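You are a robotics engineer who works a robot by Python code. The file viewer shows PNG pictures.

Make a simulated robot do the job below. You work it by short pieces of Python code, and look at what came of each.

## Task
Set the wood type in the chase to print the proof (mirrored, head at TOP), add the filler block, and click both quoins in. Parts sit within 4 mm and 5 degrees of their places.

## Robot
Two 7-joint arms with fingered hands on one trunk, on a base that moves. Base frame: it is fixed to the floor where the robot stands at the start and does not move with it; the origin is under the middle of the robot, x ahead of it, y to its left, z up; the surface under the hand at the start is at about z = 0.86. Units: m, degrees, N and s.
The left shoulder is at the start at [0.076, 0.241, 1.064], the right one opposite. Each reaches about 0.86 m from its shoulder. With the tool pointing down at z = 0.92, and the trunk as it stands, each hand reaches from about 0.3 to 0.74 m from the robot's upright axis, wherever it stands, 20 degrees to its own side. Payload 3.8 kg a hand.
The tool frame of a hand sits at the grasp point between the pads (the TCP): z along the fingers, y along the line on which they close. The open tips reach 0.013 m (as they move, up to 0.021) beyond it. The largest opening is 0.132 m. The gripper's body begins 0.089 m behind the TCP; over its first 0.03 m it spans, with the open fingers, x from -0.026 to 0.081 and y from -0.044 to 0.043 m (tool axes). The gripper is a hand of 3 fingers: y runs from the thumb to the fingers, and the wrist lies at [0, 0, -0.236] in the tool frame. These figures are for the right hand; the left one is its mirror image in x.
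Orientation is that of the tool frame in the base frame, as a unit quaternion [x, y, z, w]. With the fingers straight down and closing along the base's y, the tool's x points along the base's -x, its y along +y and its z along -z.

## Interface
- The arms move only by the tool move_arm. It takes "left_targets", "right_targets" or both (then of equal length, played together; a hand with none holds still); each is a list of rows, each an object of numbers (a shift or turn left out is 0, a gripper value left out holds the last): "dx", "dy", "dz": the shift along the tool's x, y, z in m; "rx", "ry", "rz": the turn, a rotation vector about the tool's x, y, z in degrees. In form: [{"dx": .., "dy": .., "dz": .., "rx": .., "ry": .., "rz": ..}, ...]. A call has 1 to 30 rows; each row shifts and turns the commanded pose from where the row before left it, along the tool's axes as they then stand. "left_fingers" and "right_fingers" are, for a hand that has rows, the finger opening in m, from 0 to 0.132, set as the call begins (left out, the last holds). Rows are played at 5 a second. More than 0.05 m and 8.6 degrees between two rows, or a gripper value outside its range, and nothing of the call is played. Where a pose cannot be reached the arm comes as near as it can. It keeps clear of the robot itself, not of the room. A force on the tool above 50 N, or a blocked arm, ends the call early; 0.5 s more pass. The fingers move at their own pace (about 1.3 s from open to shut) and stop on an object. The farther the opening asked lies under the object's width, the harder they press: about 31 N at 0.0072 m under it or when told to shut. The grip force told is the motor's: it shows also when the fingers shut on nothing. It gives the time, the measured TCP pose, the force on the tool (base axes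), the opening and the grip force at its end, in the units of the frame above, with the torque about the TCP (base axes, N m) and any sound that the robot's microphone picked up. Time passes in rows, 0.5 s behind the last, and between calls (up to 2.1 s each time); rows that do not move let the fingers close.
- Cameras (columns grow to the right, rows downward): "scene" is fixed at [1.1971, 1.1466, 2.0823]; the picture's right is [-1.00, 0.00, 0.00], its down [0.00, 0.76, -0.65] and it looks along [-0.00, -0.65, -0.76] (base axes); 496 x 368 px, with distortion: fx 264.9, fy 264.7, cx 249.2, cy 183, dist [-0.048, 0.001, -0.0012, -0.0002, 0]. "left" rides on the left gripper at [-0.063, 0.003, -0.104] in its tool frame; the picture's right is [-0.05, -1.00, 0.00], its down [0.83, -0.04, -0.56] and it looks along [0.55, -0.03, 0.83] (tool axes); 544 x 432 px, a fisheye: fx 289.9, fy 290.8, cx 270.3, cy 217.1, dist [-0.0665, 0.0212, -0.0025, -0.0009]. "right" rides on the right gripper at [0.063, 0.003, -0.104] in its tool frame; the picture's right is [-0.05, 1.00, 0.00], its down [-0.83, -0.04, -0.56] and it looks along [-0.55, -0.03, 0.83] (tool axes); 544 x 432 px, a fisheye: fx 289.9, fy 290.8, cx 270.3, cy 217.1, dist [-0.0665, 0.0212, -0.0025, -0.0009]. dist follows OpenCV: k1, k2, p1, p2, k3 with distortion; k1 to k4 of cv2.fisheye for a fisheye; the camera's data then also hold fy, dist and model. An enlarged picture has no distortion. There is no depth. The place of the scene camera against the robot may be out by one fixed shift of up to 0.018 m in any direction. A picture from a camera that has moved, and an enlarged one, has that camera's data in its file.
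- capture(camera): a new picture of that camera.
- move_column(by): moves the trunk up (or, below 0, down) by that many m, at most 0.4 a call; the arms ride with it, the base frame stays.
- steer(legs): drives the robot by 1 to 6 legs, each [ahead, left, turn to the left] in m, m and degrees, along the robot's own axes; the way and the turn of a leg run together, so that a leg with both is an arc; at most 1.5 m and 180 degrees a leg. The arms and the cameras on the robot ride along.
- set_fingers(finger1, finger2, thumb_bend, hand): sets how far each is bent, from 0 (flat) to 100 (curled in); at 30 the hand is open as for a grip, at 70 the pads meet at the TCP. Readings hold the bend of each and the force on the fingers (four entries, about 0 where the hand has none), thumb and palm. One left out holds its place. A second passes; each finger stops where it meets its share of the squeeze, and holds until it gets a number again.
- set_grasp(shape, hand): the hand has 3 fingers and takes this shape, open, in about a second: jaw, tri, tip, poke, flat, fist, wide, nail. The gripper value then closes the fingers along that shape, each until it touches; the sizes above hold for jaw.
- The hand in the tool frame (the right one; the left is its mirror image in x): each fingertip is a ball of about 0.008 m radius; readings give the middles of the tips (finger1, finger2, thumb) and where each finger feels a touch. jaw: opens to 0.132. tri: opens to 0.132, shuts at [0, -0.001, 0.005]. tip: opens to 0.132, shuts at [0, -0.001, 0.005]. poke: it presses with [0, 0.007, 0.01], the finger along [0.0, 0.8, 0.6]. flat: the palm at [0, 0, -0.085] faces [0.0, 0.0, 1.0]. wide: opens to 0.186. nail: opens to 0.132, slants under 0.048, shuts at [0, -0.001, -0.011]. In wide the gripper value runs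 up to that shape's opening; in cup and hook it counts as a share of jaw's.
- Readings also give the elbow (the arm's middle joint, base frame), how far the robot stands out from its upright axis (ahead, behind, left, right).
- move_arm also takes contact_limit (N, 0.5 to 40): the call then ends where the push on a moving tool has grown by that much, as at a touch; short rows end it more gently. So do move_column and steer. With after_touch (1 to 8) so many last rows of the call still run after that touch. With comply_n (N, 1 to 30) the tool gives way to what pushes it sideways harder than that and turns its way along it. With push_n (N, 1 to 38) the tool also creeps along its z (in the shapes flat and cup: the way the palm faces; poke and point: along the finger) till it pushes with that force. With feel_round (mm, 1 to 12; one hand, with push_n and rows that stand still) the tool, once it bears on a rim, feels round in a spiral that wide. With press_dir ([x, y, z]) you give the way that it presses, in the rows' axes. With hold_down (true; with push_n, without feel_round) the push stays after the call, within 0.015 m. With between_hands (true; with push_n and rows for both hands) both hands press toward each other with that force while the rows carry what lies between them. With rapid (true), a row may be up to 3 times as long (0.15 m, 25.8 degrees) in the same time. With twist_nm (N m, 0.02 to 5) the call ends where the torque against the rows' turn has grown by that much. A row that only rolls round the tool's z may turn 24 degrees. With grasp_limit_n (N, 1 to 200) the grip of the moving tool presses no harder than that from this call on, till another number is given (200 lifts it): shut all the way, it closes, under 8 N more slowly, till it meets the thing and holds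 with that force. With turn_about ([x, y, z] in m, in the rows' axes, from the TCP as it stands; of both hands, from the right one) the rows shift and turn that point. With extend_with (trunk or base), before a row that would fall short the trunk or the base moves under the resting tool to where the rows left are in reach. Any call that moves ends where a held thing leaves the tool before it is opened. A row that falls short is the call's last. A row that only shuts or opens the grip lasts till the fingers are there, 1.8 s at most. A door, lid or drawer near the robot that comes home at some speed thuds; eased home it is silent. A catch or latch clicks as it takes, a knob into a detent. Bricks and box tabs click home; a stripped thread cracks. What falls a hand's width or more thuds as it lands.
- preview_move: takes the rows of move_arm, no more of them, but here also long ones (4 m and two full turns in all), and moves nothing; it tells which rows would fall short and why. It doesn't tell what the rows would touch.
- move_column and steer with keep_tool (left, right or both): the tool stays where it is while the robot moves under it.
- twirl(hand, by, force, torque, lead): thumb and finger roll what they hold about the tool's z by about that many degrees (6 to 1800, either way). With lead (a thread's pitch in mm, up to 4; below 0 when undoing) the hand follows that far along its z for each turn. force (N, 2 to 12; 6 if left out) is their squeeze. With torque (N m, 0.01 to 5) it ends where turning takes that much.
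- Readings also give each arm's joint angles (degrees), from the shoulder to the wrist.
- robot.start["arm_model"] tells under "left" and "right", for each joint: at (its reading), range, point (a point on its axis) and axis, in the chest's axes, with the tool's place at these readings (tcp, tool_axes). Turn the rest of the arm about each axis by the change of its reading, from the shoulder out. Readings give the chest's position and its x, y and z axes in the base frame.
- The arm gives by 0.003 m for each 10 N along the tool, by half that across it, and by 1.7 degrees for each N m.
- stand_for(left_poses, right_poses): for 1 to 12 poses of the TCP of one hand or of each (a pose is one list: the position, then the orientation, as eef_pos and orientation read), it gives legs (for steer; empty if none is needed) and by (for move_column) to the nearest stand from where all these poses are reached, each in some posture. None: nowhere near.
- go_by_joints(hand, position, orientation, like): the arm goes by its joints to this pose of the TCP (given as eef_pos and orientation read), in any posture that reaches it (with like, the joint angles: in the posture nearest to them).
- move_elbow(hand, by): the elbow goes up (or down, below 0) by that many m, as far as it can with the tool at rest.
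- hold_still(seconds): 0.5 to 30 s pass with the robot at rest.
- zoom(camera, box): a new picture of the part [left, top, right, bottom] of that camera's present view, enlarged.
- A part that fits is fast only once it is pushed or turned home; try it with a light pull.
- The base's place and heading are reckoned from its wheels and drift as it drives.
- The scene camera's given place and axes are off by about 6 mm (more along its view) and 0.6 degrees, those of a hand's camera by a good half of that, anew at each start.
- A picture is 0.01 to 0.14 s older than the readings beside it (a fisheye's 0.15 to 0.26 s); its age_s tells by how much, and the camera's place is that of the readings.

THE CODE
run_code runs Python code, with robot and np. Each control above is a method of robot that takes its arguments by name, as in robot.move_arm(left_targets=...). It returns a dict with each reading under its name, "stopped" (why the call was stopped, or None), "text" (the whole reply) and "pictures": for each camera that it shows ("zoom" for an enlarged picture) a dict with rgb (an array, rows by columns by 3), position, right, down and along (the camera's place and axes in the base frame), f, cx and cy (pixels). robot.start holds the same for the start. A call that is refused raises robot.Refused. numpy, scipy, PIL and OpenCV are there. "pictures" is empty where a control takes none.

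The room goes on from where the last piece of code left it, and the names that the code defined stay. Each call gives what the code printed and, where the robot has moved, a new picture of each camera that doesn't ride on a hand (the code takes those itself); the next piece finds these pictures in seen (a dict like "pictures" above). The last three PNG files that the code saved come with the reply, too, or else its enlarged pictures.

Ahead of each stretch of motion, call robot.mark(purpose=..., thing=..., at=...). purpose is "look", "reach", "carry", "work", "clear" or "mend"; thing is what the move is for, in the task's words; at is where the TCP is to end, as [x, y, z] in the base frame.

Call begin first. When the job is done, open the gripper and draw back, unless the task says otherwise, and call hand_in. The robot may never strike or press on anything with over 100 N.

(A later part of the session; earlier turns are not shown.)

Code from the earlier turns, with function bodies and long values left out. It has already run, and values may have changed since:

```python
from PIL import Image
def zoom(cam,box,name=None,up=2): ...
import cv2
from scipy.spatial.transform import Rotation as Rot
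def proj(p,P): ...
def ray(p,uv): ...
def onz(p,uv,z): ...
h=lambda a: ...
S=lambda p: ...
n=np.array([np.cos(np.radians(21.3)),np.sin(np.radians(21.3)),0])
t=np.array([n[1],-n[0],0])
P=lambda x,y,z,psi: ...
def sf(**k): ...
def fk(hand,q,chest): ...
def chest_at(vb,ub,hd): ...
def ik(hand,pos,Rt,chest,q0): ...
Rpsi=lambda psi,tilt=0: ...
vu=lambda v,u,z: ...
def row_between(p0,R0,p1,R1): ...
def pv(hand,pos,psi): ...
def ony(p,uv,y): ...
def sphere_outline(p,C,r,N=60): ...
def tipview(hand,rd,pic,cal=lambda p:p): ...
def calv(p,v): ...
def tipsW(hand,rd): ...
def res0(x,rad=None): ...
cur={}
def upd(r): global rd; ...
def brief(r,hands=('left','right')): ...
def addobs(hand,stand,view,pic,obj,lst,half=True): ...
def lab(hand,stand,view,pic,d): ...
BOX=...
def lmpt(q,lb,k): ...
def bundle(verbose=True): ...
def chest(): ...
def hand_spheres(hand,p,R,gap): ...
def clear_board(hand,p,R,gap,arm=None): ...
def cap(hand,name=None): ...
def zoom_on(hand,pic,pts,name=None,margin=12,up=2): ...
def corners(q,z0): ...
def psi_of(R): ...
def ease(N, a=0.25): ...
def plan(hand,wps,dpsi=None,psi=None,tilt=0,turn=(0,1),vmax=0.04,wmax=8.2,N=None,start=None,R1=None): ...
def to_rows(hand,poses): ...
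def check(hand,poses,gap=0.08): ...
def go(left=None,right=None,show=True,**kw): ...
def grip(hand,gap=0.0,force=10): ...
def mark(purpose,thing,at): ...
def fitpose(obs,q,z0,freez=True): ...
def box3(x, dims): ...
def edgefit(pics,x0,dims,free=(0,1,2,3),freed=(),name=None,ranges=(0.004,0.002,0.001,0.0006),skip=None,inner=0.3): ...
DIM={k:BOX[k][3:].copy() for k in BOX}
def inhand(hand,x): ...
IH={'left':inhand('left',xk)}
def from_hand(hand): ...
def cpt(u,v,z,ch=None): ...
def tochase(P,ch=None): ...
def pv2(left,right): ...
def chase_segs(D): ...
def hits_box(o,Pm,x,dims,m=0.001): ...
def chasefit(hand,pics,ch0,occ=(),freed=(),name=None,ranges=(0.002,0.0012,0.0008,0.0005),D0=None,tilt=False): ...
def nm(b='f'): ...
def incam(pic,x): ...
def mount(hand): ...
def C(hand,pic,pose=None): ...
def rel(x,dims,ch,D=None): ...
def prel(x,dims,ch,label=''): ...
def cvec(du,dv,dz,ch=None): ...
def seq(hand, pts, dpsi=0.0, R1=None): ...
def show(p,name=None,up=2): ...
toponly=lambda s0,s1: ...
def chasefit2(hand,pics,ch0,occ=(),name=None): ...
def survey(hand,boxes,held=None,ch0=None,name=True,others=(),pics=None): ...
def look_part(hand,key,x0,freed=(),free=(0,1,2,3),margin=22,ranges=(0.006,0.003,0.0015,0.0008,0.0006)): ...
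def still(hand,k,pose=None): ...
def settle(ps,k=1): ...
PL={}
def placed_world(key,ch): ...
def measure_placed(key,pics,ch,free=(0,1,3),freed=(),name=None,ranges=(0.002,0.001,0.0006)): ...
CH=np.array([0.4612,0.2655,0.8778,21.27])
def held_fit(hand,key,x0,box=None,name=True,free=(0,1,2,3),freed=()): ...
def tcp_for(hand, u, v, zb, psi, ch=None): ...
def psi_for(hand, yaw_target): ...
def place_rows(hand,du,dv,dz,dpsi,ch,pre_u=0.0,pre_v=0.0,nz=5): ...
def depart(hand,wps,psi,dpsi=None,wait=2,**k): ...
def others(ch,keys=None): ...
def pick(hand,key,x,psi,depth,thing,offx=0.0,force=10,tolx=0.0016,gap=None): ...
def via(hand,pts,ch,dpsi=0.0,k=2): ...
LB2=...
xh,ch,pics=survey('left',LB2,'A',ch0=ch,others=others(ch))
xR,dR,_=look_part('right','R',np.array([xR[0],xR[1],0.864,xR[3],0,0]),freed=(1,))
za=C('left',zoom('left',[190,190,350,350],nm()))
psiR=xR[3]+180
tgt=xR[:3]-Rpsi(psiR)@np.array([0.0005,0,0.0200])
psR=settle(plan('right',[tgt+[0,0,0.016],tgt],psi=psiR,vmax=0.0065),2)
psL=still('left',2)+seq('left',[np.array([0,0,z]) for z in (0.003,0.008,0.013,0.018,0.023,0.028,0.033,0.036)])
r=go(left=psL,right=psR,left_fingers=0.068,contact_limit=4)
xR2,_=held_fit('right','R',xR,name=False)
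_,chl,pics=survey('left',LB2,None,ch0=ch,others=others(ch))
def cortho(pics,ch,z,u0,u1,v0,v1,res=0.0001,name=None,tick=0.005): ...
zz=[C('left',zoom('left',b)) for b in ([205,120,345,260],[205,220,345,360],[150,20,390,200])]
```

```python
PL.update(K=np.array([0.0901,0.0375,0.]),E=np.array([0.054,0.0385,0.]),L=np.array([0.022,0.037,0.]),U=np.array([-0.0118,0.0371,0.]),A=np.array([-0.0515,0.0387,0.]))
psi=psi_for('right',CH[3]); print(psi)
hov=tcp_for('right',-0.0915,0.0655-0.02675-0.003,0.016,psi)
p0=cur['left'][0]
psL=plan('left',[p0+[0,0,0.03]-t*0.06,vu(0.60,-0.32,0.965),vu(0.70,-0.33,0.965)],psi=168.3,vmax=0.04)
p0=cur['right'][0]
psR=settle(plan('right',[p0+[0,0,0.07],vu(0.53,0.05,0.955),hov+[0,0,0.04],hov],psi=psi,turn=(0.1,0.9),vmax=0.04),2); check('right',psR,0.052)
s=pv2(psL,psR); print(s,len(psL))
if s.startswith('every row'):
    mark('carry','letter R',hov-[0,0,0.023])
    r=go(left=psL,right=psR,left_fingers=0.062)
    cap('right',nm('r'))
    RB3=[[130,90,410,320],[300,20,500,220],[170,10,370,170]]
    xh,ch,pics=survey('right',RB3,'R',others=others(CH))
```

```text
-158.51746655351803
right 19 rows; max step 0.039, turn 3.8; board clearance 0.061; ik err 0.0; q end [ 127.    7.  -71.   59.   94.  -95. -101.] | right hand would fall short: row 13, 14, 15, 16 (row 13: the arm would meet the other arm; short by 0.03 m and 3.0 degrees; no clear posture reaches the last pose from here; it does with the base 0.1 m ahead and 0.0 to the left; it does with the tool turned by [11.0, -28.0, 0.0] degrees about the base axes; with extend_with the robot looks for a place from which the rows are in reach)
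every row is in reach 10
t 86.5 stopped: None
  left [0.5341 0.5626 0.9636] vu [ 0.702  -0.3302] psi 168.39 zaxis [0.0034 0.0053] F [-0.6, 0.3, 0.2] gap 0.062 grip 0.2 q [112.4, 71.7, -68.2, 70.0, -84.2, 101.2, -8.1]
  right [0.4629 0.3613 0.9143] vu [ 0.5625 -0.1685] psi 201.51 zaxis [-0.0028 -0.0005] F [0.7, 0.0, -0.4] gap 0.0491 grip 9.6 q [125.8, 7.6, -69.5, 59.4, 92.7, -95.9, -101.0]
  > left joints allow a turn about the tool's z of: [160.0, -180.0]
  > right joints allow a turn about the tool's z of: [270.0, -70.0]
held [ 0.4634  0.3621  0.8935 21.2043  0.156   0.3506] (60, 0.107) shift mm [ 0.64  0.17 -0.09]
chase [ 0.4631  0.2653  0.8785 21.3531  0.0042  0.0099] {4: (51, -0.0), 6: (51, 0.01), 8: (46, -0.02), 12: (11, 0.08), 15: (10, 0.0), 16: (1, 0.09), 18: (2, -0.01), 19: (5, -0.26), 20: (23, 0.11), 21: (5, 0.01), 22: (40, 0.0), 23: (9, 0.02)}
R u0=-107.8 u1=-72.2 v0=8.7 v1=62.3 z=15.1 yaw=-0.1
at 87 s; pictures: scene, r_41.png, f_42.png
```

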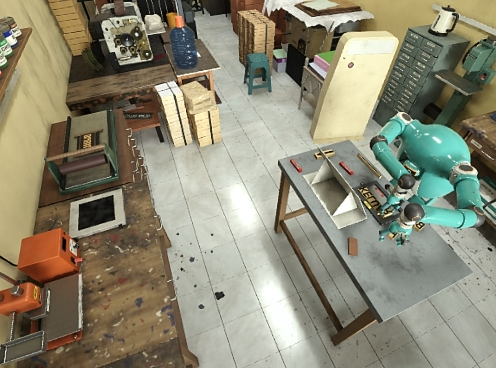

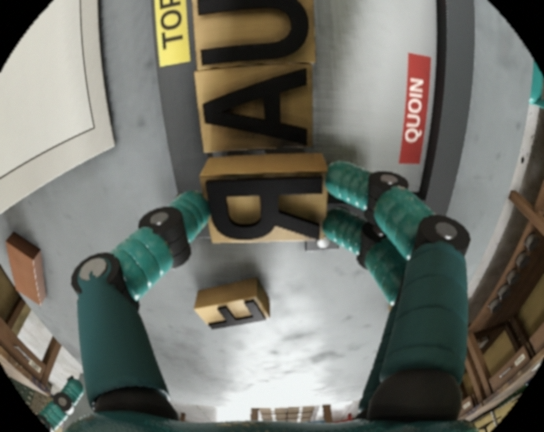

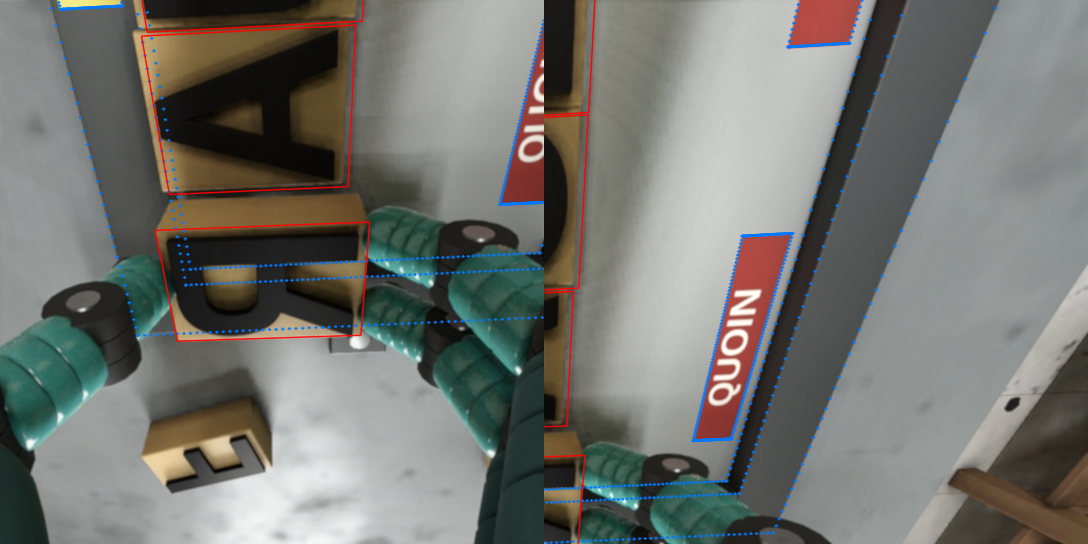

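```python
ps=via('right',[(-1.3,0,-0.3),(-1.8,0.2,-3.5),(-1.8,0.6,-7.5),(-1.5,1.0,-10.8),(-0.7,1.0,-12),(-0.3,1.0,-12)],ch,dpsi=0.1)
mark('carry','letter R',ps[-1][0]-[0,0,0.011])
r=go(right=ps,contact_limit=3); print(r['right_finger forces'])
xh,ch,pics=survey('right',RB3,'R',ch0=ch,others=others(ch),name=False)
zoom('right',[180,110,350,260],nm())
plx=cap('left'); zl=C('left',zoom_on('left',plx,[cpt(-0.13,0.0,0),cpt(-0.13,0.09,0),cpt(-0.06,0.0,0.03),cpt(-0.06,0.09,0.03)],nm(),margin=5))
```

```text
t 88.3 stopped: None
  right [0.4632 0.3627 0.9035] vu [ 0.5633 -0.1697] psi 201.51 zaxis [-0.0044  0.0006] F [-0.5, -0.2, -0.6] gap 0.0491 grip 9.7 q [124.8, 7.2, -70.0, 59.4, 91.9, -95.1, -101.0]
  > right joints allow a turn about the tool's z of: [270.0, -70.0]
[4.7, 4.6, 0.1, 0.0, 9.2, 0.0]
held [ 0.4636  0.3635  0.8827 21.1684  0.2504  0.4154] (60, 0.11) shift mm [ 0.62  0.16 -0.13]
chase [ 0.4629  0.2658  0.879  21.4216  0.0042  0.0069] {4: (50, 0.0), 6: (43, 0.01), 8: (44, -0.03), 12: (10, 0.12), 15: (7, 0.0), 19: (5, -0.3), 20: (23, 0.11), 21: (5, 0.01), 22: (31, 0.01), 23: (7, 0.03)}
R u0=-108.5 u1=-72.8 v0=9.5 v1=63.2 z=3.9 yaw=-0.3
at 88 s; pictures: scene, f_43.png, f_44.png
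```

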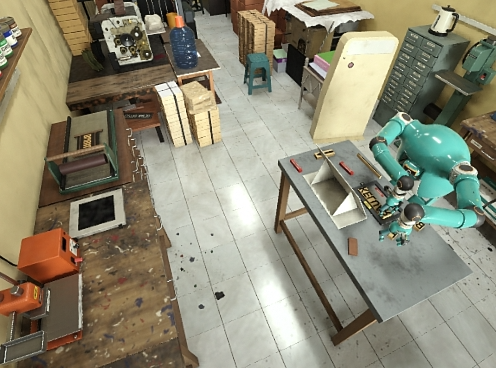

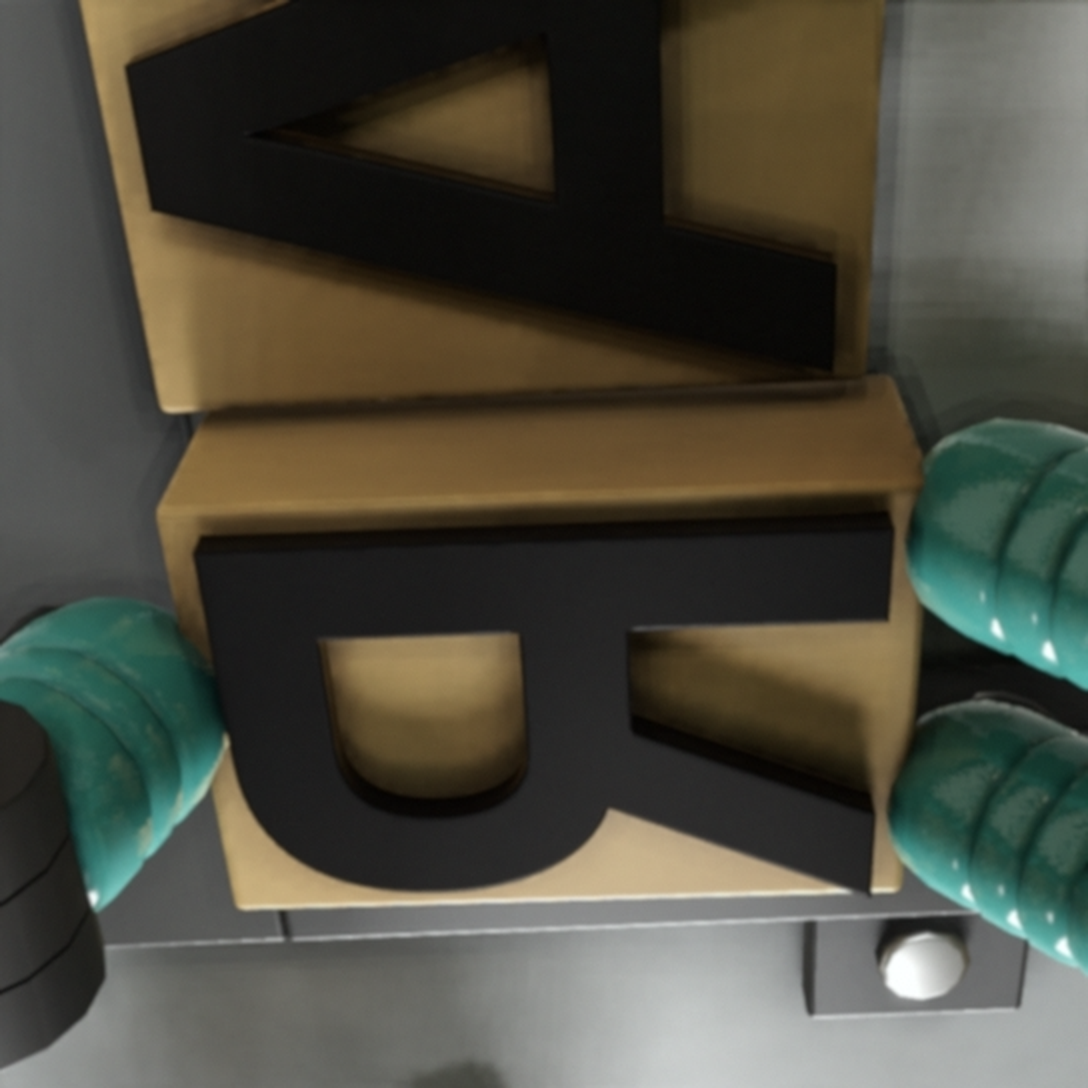

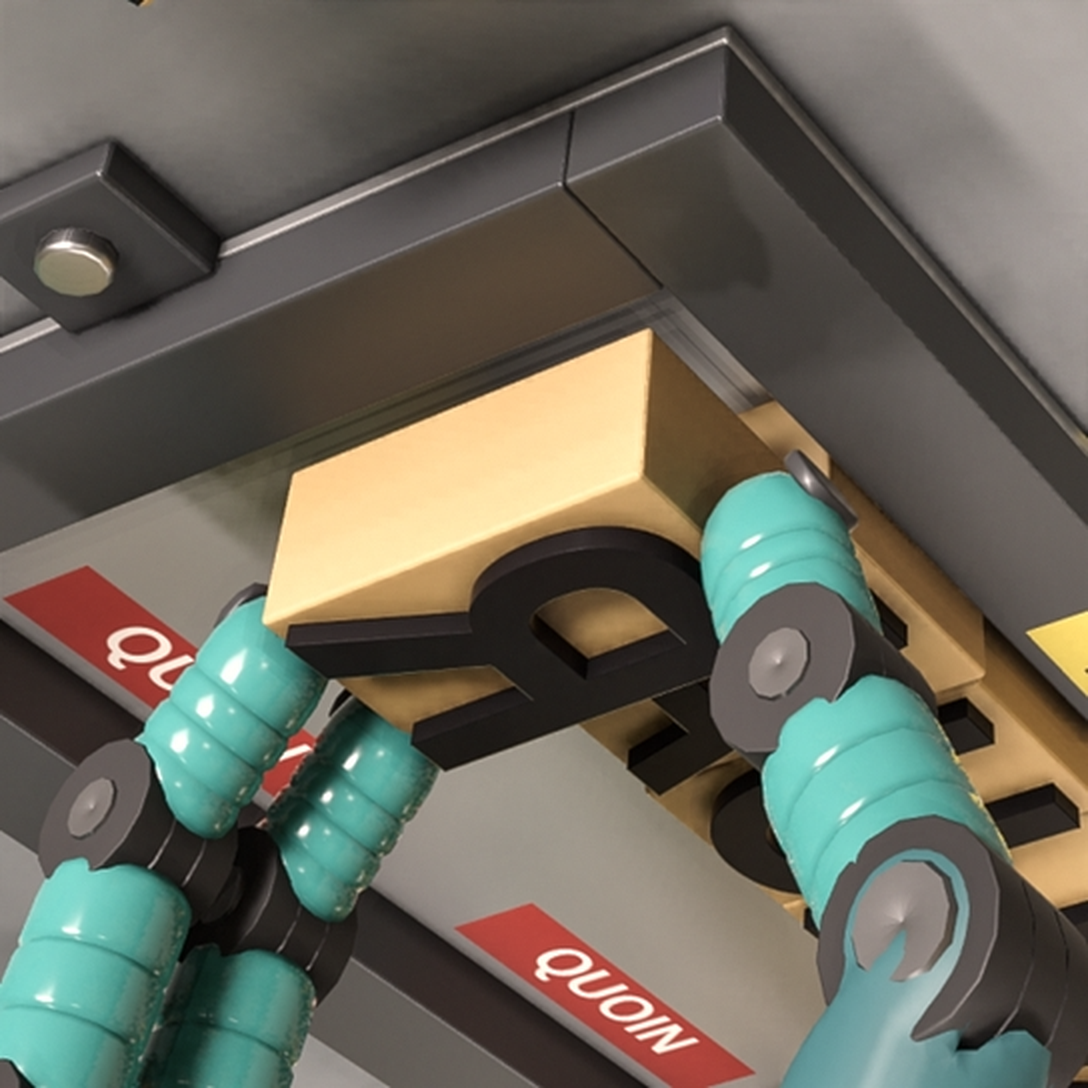

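```python
ps=via('right',[(0.1,0,-1.5),(0.2,0,-3.2),(0.2,0,-5),(0.2,0.2,-7.5),(0.2,0.5,-10),(0.1,1.0,-11.8),(0.0,1.8,-12)],ch,dpsi=0.2)
r=go(right=ps,contact_limit=3); print(r['right_finger forces'],r.get('right_touch'))
xh,ch,pics=survey('right',RB3,'R',ch0=ch,others=others(ch),name=False)
zl=C('left',zoom_on('left',plx,[cpt(-0.13,0.0,0),cpt(-0.13,0.09,0),cpt(-0.06,0.0,0.03),cpt(-0.06,0.09,0.03)],nm(),margin=5))
```

```text
t 90.3 stopped: None
  right [0.464  0.3648 0.8911] vu [ 0.5648 -0.1713] psi 201.51 zaxis [-0.0044  0.0006] F [0.4, 0.3, -0.4] gap 0.0491 grip 10.1 q [123.6, 6.8, -70.5, 59.0, 91.0, -94.2, -101.4]
  > right joints allow a turn about the tool's z of: [270.0, -70.0]
[4.3, 4.3, 0.0, 0.0, 8.6, 0.0] [[0.012, 0.0267, 0.0043], [-0.0109, 0.0266, 0.0045], [0.0001, -0.0261, 0.0045]]
held [ 0.4643  0.3654  0.8703 21.3121  0.2504  0.4154] (41, 0.04) shift mm [ 0.52 -0.03  0.02]
chase [ 0.4621  0.2661  0.879  21.2682  0.0022  0.0053] {4: (45, 0.0), 6: (36, -0.01), 7: (22, 0.05), 8: (42, -0.03), 20: (23, 0.11), 21: (5, 0.76), 22: (23, 0.05), 23: (5, -0.59)}
R u0=-109.5 u1=-74.0 v0=11.4 v1=64.9 z=-8.7 yaw=0.0
at 90 s; pictures: scene, f_45.png
```

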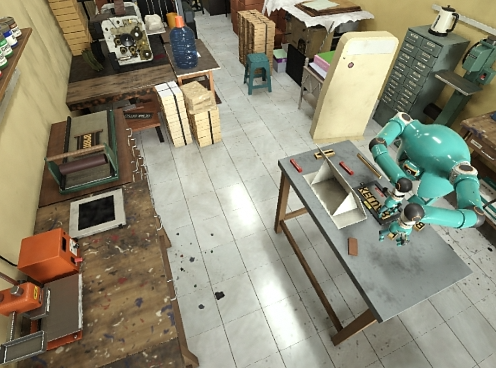

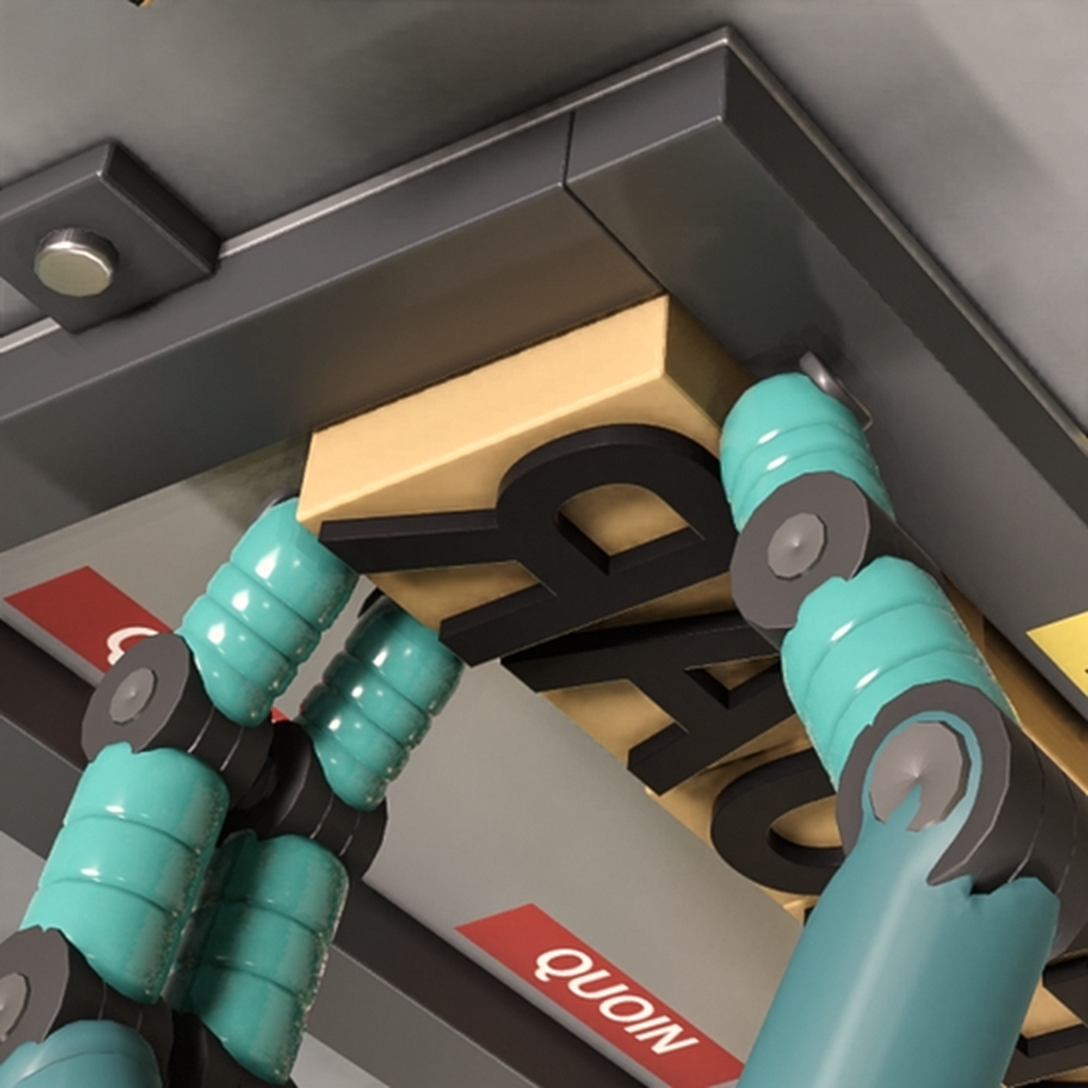

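```python
PL['R']=np.array([-0.0912,0.038,0.])
ru=BOX['Ru']; rdir=np.array([np.cos(np.radians(ru[2])),np.sin(np.radians(ru[2])),0])
for off in (0.0,0.015,0.03):
    Rh=np.array([ru[0],ru[1],0.92])+rdir*off; p0=cur['right'][0]
    psR=depart('right',[p0+[0,0,0.07],Rh+[0,0,0.04],Rh],ru[2]+90,vmax=0.04)+[(Rh-[0,0,z],Rpsi(ru[2]+90)) for z in (0.015,0.03,0.04)]
    check('right',psR,0.04)
print(rd['chest position'],rd['trunk travel left (down, up)'])
```

```text
right 19 rows; max step 0.039, turn 0.2; board clearance 0.054; ik err 16.5; q end [  83.   57.  -37.  142.   97. -113.  -82.] | right hand would fall short: row 15, 17, 18, 19 (row 15: joint 4 at its end (1 is at the shoulder); short by 0.004 m and 0.0 degrees; another posture of the arm reaches the last pose; with extend_with the robot looks for a place from which the rows are in reach)
right 19 rows; max step 0.039, turn 0.2; board clearance 0.054; ik err 12.8; q end [  85.   54.  -39.  142.   96. -113.  -78.] | right hand would fall short: row 17, 18 (row 17: joint 4, 6 at its end (1 is at the shoulder); short by 0.006 m and 0.0 degrees; another posture of the arm reaches the last pose; with extend_with the robot looks for a place from which the rows are in reach)
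right 19 rows; max step 0.039, turn 0.2; board clearance 0.054; ik err 8.4; q end [  87.   51.  -41.  142.   96. -113.  -75.] | every row is in reach
[0.1355, 0.0339, 1.0767] [-0.375, 0.107]
at 90 s; pictures: scene
```

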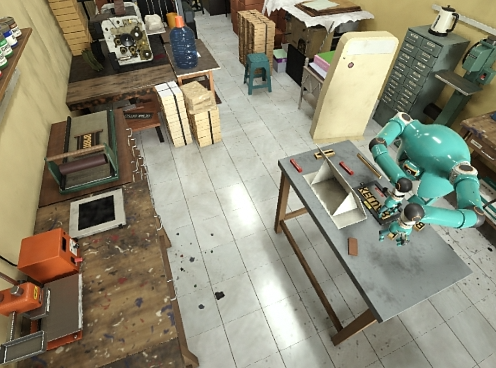

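```python
off=0.04
Rh=np.array([ru[0],ru[1],0.915])+rdir*off; p0=cur['right'][0]
base=depart('right',[p0+[0,0,0.07],Rh+[0,0,0.04],Rh],ru[2]+90,vmax=0.04)
test=base+[(Rh-[0,0,z]-n*0.004*z/0.036,Rpsi(ru[2]+90)) for z in (0.015,0.03,0.036)]
s=robot.preview_move(right_targets=to_rows('right',test))['text'].split('\n')[0]; print(s)
if s.startswith('every'):
    # open only a little inside the chase, narrow to the rule's size later
    mark('reach','rule',Rh-[0,0,0.033])
    r=go(right=settle(base,2),right_fingers=0.064)
    cap('right',nm('r'))
```

```text
every row is in reach
t 95.0 stopped: None
  right [0.4215 0.0223 0.9149] vu [0.4008 0.1323] psi 203.57 zaxis [ 0.0023 -0.0039] F [0.3, 0.3, 1.0] gap 0.0634 grip 0.1 q [109.6, 61.6, -57.2, 142.3, 105.7, -96.1, -75.1]
  > right joints allow a turn about the tool's z of: [250.0, -100.0]
at 95 s; pictures: scene, r_46.png
```

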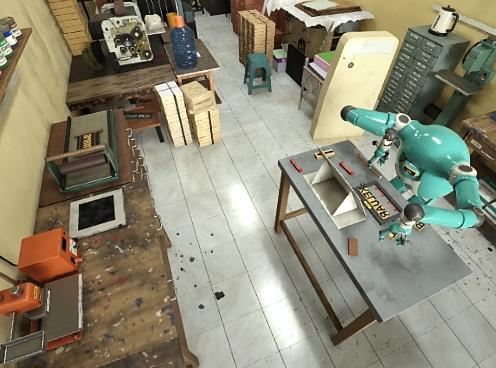

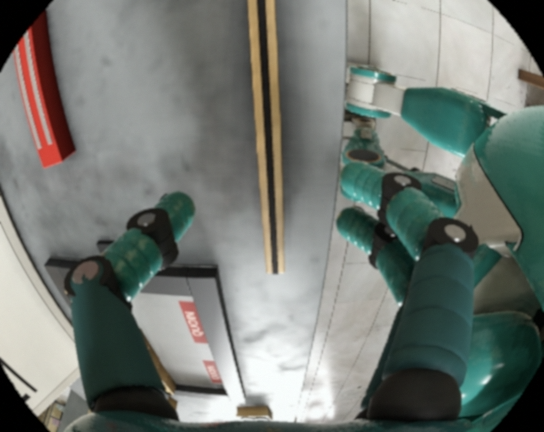

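```python
DIM['Ru']=np.array([0.218,0.0117,0.0198])
zr=[C('right',zoom('right',b)) for b in ([215,190,335,300],[205,90,325,200],[200,0,320,110])]
x0=np.array([ru[0],ru[1],0.8642,ru[2],0,0])
xRu,d,e=edgefit(zr,x0,DIM['Ru'],free=(0,1,3),ranges=(0.005,0.003,0.0015,0.0008)); print(xRu,d,e)
xRu,d,e=edgefit(zr,xRu,DIM['Ru'],free=(0,1,3),freed=(1,),ranges=(0.001,0.0006)); print(xRu,d,e, inhand('right',xRu)[0])
edgefit(zr[:1],xRu,d,free=(0,),ranges=(0.0005,),name=nm())
zs=zoom('scene',[350,150,410,228],nm())
zb=C('right',zoom('right',[320,100,500,280],nm()))
```

```text
[  0.4364  -0.0155   0.8642 113.5626   0.       0.    ] [0.218  0.0117 0.0198] (60, 0.116)
[  0.4364  -0.0155   0.8642 113.5125   0.       0.    ] [0.218  0.012  0.0198] (60, 0.016) [0.0404 0.0015 0.0509]
at 95 s; pictures: f_47.png, f_48.png, f_49.png
```

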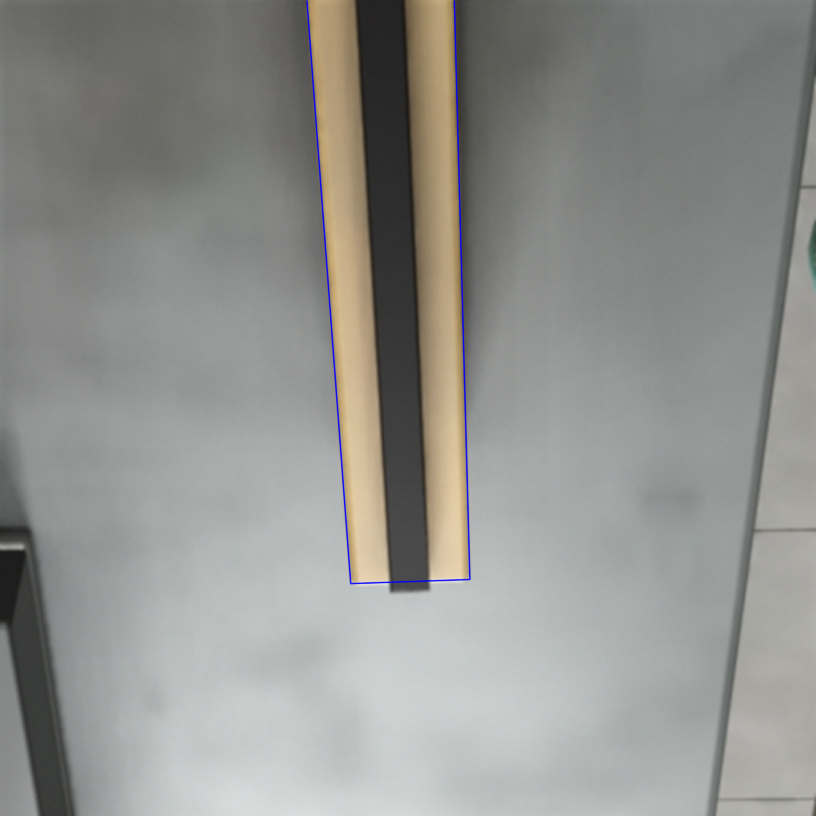

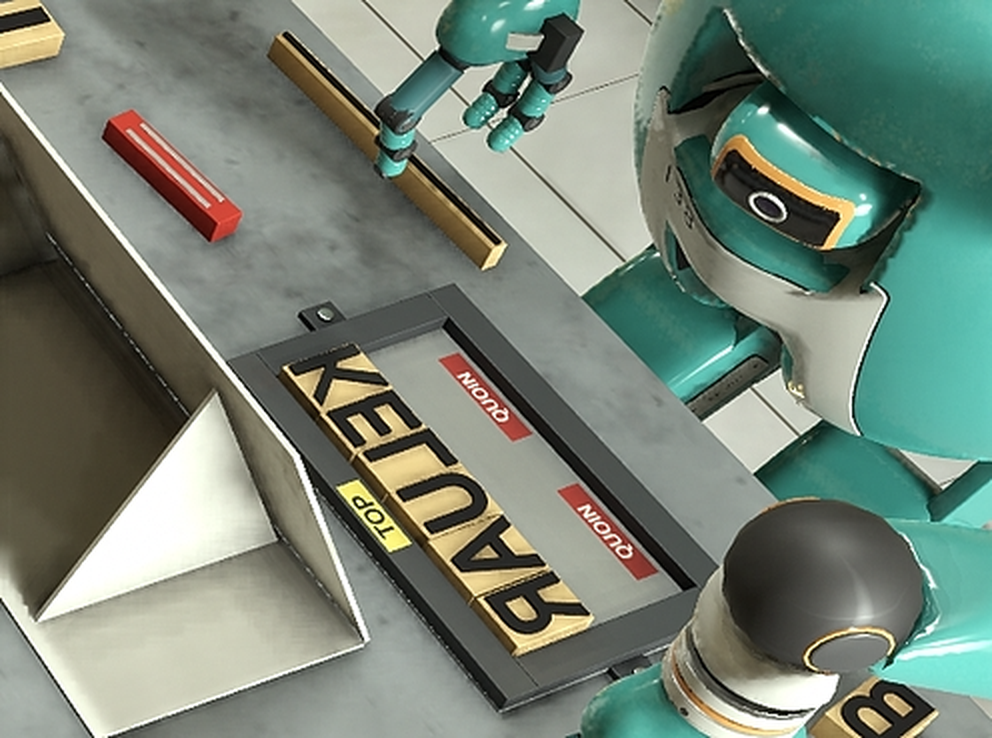

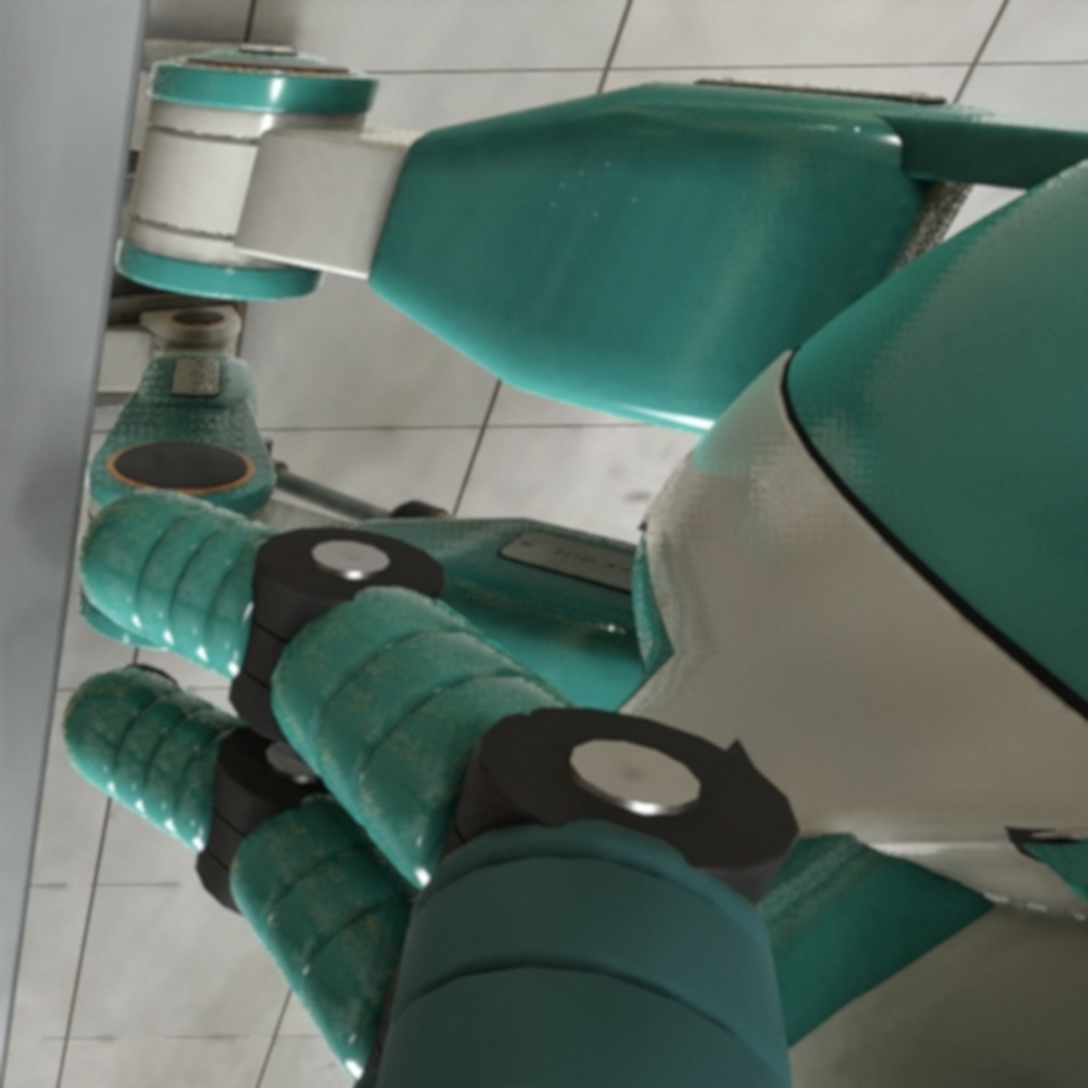

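```python
DIM['Ru']=d
for a in [(645,525),(700,435),(790,350)]:
    dd=ray(zb,h(a)); s_=(0.02-zb['position']@t)/(dd@t); Pq=zb['position']+s_*dd; print('belly ray at mid plane',Pq@n,Pq[2])
print('edge v',onz(zb,h((110,300)),0.8642)@n)
print('rule length by scene', np.linalg.norm(onz(S(zs),h((277,35)),0.88)-onz(S(zs),h((494,251)),0.88)), 'row', np.linalg.norm(onz(S(zs),h((283,364)),0.883)-onz(S(zs),h((522,653)),0.883)))
psi=xRu[3]+90
tgt=xRu[:3]-Rpsi(psi)@np.array([0.040,0,0.018])
ps=settle(plan('right',[tgt+[0,0,0.016],tgt],psi=psi,vmax=0.0065),2)
mark('reach','rule',tgt)
r=go(right=ps,right_fingers=0.030,contact_limit=4)
cap('right',nm('r'))
```

```text
belly ray at mid plane 0.06732379232685863 0.6233516945789261
belly ray at mid plane -0.026474316417196997 0.519301428160573
belly ray at mid plane -0.18003020695621408 0.37412017984898094
edge v 0.35792595275310807
rule length by scene 0.22302630480201532 row 0.22699556140158483
t 98.1 stopped: None
  right [0.4206 0.0209 0.8809] vu [0.3995 0.1333] psi 203.51 zaxis [0.0005 0.0044] F [0.1, 0.2, 0.6] gap 0.0313 grip 0.0 q [96.1, 56.3, -50.9, 143.9, 97.0, -102.9, -73.6]
  > right joints allow a turn about the tool's z of: [240.0, -100.0]
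at 98 s; pictures: scene, r_50.png
```

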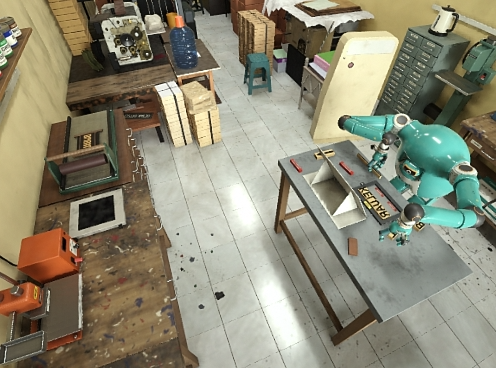

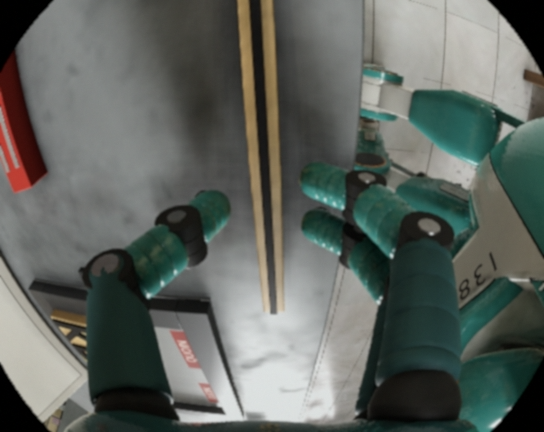

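```python
r=grip('right',0.0,12)
prx=cap('right',nm('r'))
RUB=([215,220,335,330],[205,110,325,220],[195,0,315,115])
zr=[C('right',zoom('right',b)) for b in RUB]
x1,d,e=edgefit(zr,xRu,DIM['Ru'],free=(0,1,3),ranges=(0.003,0.0015,0.0008)); print(x1,e)
x1,d,e=edgefit(zr,x1,DIM['Ru'],free=(0,1,2,3),ranges=(0.0008,0.0005)); print(x1,e,inhand('right',x1))
zt=C('right',zoom('right',[110,130,430,300],nm()))
```

```text
t 99.6 stopped: None
  right [0.4207 0.0211 0.8813] vu [0.3996 0.1332] psi 203.51 zaxis [0.0005 0.0044] F [0.0, -0.2, -0.1] gap 0.0082 grip 12.0 q [96.2, 56.3, -50.9, 143.9, 97.0, -102.8, -73.6]
  > right joints allow a turn about the tool's z of: [240.0, -100.0]
  tips [[0.0121, 0.0113, 0.0061], [-0.0129, 0.0117, 0.0054], [0.0006, -0.015, 0.0038]] ff [1.8, 1.0, 0.0, 0.0, 3.0, 0.0] T [-0.02, 0.0, 0.03]
[  0.4386  -0.0162   0.8642 112.8147   0.       0.    ] (48, 0.059)
[  0.4379  -0.0145   0.8629 112.7993   0.       0.    ] (52, 0.035) (array([ 0.0396, -0.0016,  0.0183]), array([[-0.9999, -0.0124, -0.0039],
       [-0.0124,  0.9999, -0.0022],
       [ 0.0039, -0.0022, -1.    ]]))
at 100 s; pictures: scene, r_51.png, f_52.png
```

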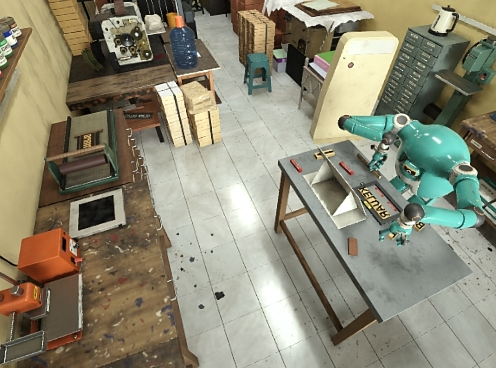

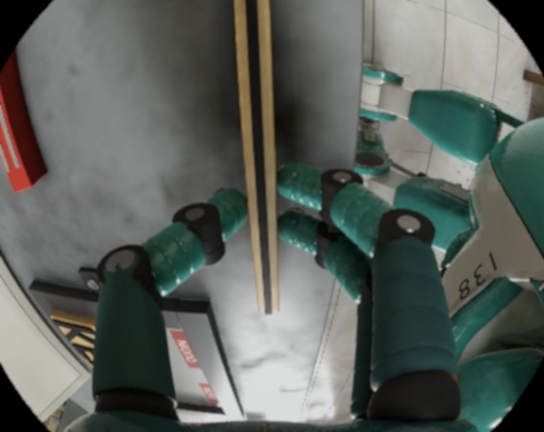

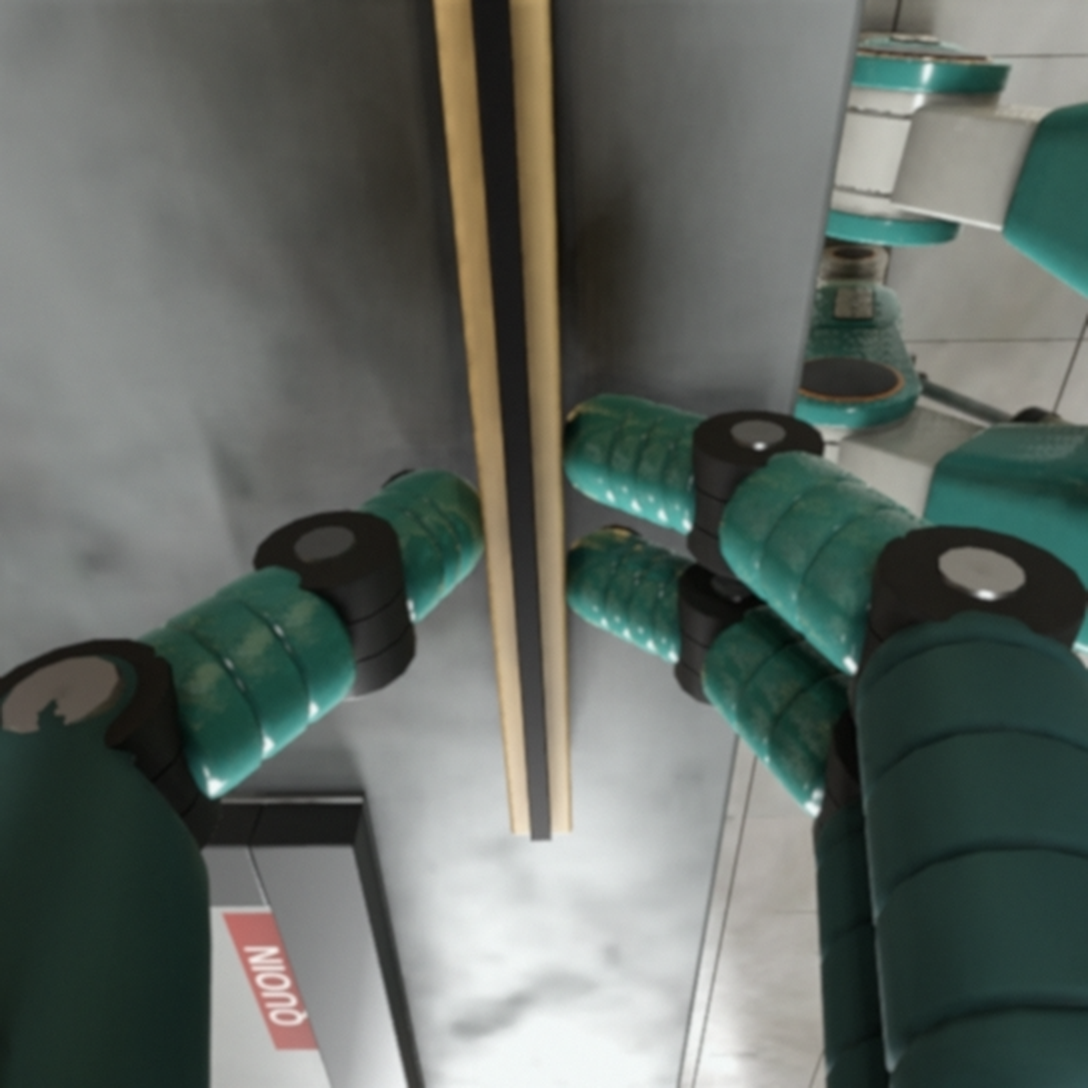

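```python
r=upd(robot.hold_still(seconds=0.5)); brief(r,['right']); print(r['right_finger forces'],r['right_fingertips'],r.get('right_touch'),r['right_bend'])
p0,R0=cur['right']; o=R0.T@(zt['position']-p0)
for nme,uv,xx in [('f distal',(758,433),0.0225),('f mid',(982,572),0.0235),('t distal',(325,543),0.0105),('t mid',(62,695),0.012)]:
    d=R0.T@ray(zt,h(uv)); print(nme,o+d*(xx-o[0])/d[0])
```

```text
t 100.1 stopped: None
  right [0.4207 0.021  0.881 ] vu [0.3996 0.1333] psi 203.51 zaxis [0.0005 0.0044] F [-0.3, -0.1, -0.1] gap 0.0086 grip 12.0 q [96.2, 56.3, -50.9, 143.9, 97.0, -102.8, -73.6]
[6.1, 4.8, 0.0, 0.0, 10.8, 0.0] [[0.0125, 0.0113, 0.0053], [-0.0116, 0.0107, 0.0055], [-0.0008, -0.0131, 0.0042]] [[0.0107, 0.0052, 0.0049], [-0.0117, 0.0044, 0.0052], [-0.0002, -0.007, 0.0043]] [68.0, 68.0, 67.0]
f distal [ 0.0225  0.0273 -0.0166]
f mid [ 0.0235  0.0398 -0.0475]
t distal [ 0.0105 -0.0263 -0.018 ]
t mid [ 0.012  -0.0457 -0.0461]
at 100 s; pictures: scene
```

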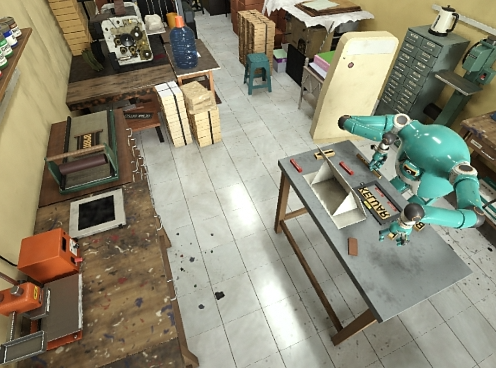

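```python
zr=[C('right',zoom('right',b)) for b in RUB]
x1[2]=0.8633
x1,d,e=edgefit(zr,x1,DIM['Ru'],free=(0,1,3),ranges=(0.002,0.001,0.0005)); IH['right']=inhand('right',x1); print(x1,e,IH['right'][0])
psi=psi_for('right',CH[3]+90); print(psi)
def Rroll(psi,roll): return Rot.from_rotvec(cvec(0,1,0)*np.radians(roll)).as_matrix()@Rpsi(psi)   # roll<0: left end down
Rr=Rroll(psi,-1.5); print('left end drop',(Rr@np.array([-0.069,0,0]))[2])
hov=cpt(0.002,-0.026,0.013)-Rr@IH['right'][0]
p0=cur['right'][0]
psR=settle(plan('right',[p0+[0,0,0.05]+n*0.005,vu(0.47,0.05,0.935),hov+[0,0,0.025],hov],psi=psi,R1=Rr,vmax=0.03),2); check('right',psR,0.012)
print(np.round([[*tochase(p)] for p,R in psR],3))
```

```text
[  0.4377  -0.0147   0.8633 113.7604   0.       0.    ] (46, 0.041) [ 0.0396 -0.0014  0.0176]
201.01947836314804
left end drop -0.0018061921676050911
right 16 rows; max step 0.029, turn 0.3; board clearance 0.131; ik err 5.8; q end [ 115.   14.  -59.   86.   85. -107.  -84.] | every row is in reach
[[ 0.213 -0.126  0.007]
 [ 0.213 -0.124  0.022]
 [ 0.205 -0.116  0.046]
 [ 0.184 -0.098  0.054]
 [ 0.16  -0.081  0.056]
 [ 0.135 -0.067  0.056]
 [ 0.107 -0.056  0.056]
 [ 0.079 -0.048  0.056]
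 [ 0.05  -0.042  0.056]
 [ 0.022 -0.037  0.055]
 [-0.007 -0.032  0.053]
 [-0.033 -0.028  0.047]
 [-0.038 -0.027  0.033]
 [-0.038 -0.027  0.03 ]
 [-0.038 -0.027  0.03 ]
 [-0.038 -0.027  0.03 ]]
at 100 s; pictures: scene, 283_zoom.png, 284_zoom.png, 285_zoom.png
```

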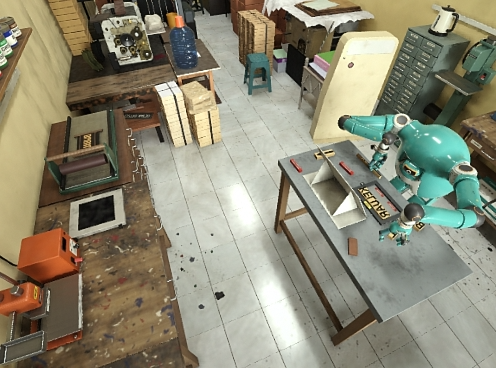

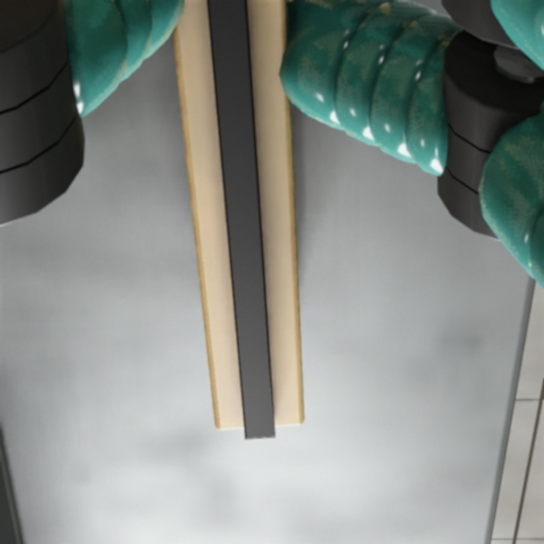

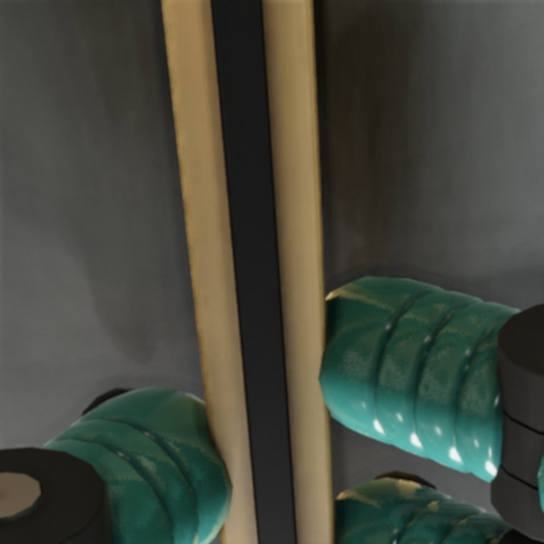

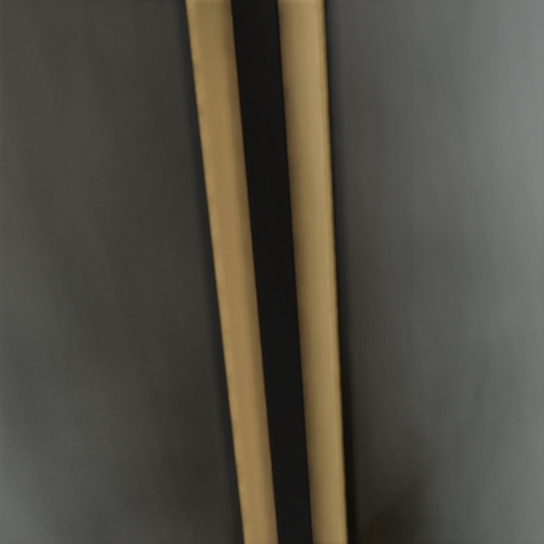

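```python
mark('carry','rule',hov-[0,0,0.024])
r=go(right=psR); print(r['right_finger forces'])
cap('right',nm('r'))
plx=cap('left'); zl=C('left',zoom_on('left',plx,[cpt(-0.135,-0.07,0),cpt(-0.135,0.0,0),cpt(-0.07,-0.06,0.04),cpt(-0.07,0.0,0.04)],nm(),margin=3))
zs=zoom('scene',[360,176,405,210],nm())
```

```text
t 103.4 stopped: None
  right [0.4227 0.2905 0.908 ] vu [ 0.4994 -0.1171] psi 201.19 zaxis [ 0.0097 -0.0212] F [1.5, 0.1, -1.1] gap 0.0085 grip 11.6 q [122.2, 17.9, -69.7, 86.7, 94.5, -96.6, -84.0]
  > right joints allow a turn about the tool's z of: [260.0, -80.0]
[6.0, 4.8, 0.0, 0.1, 10.9, 0.0]
at 103 s; pictures: scene, r_53.png, f_54.png, f_55.png
```

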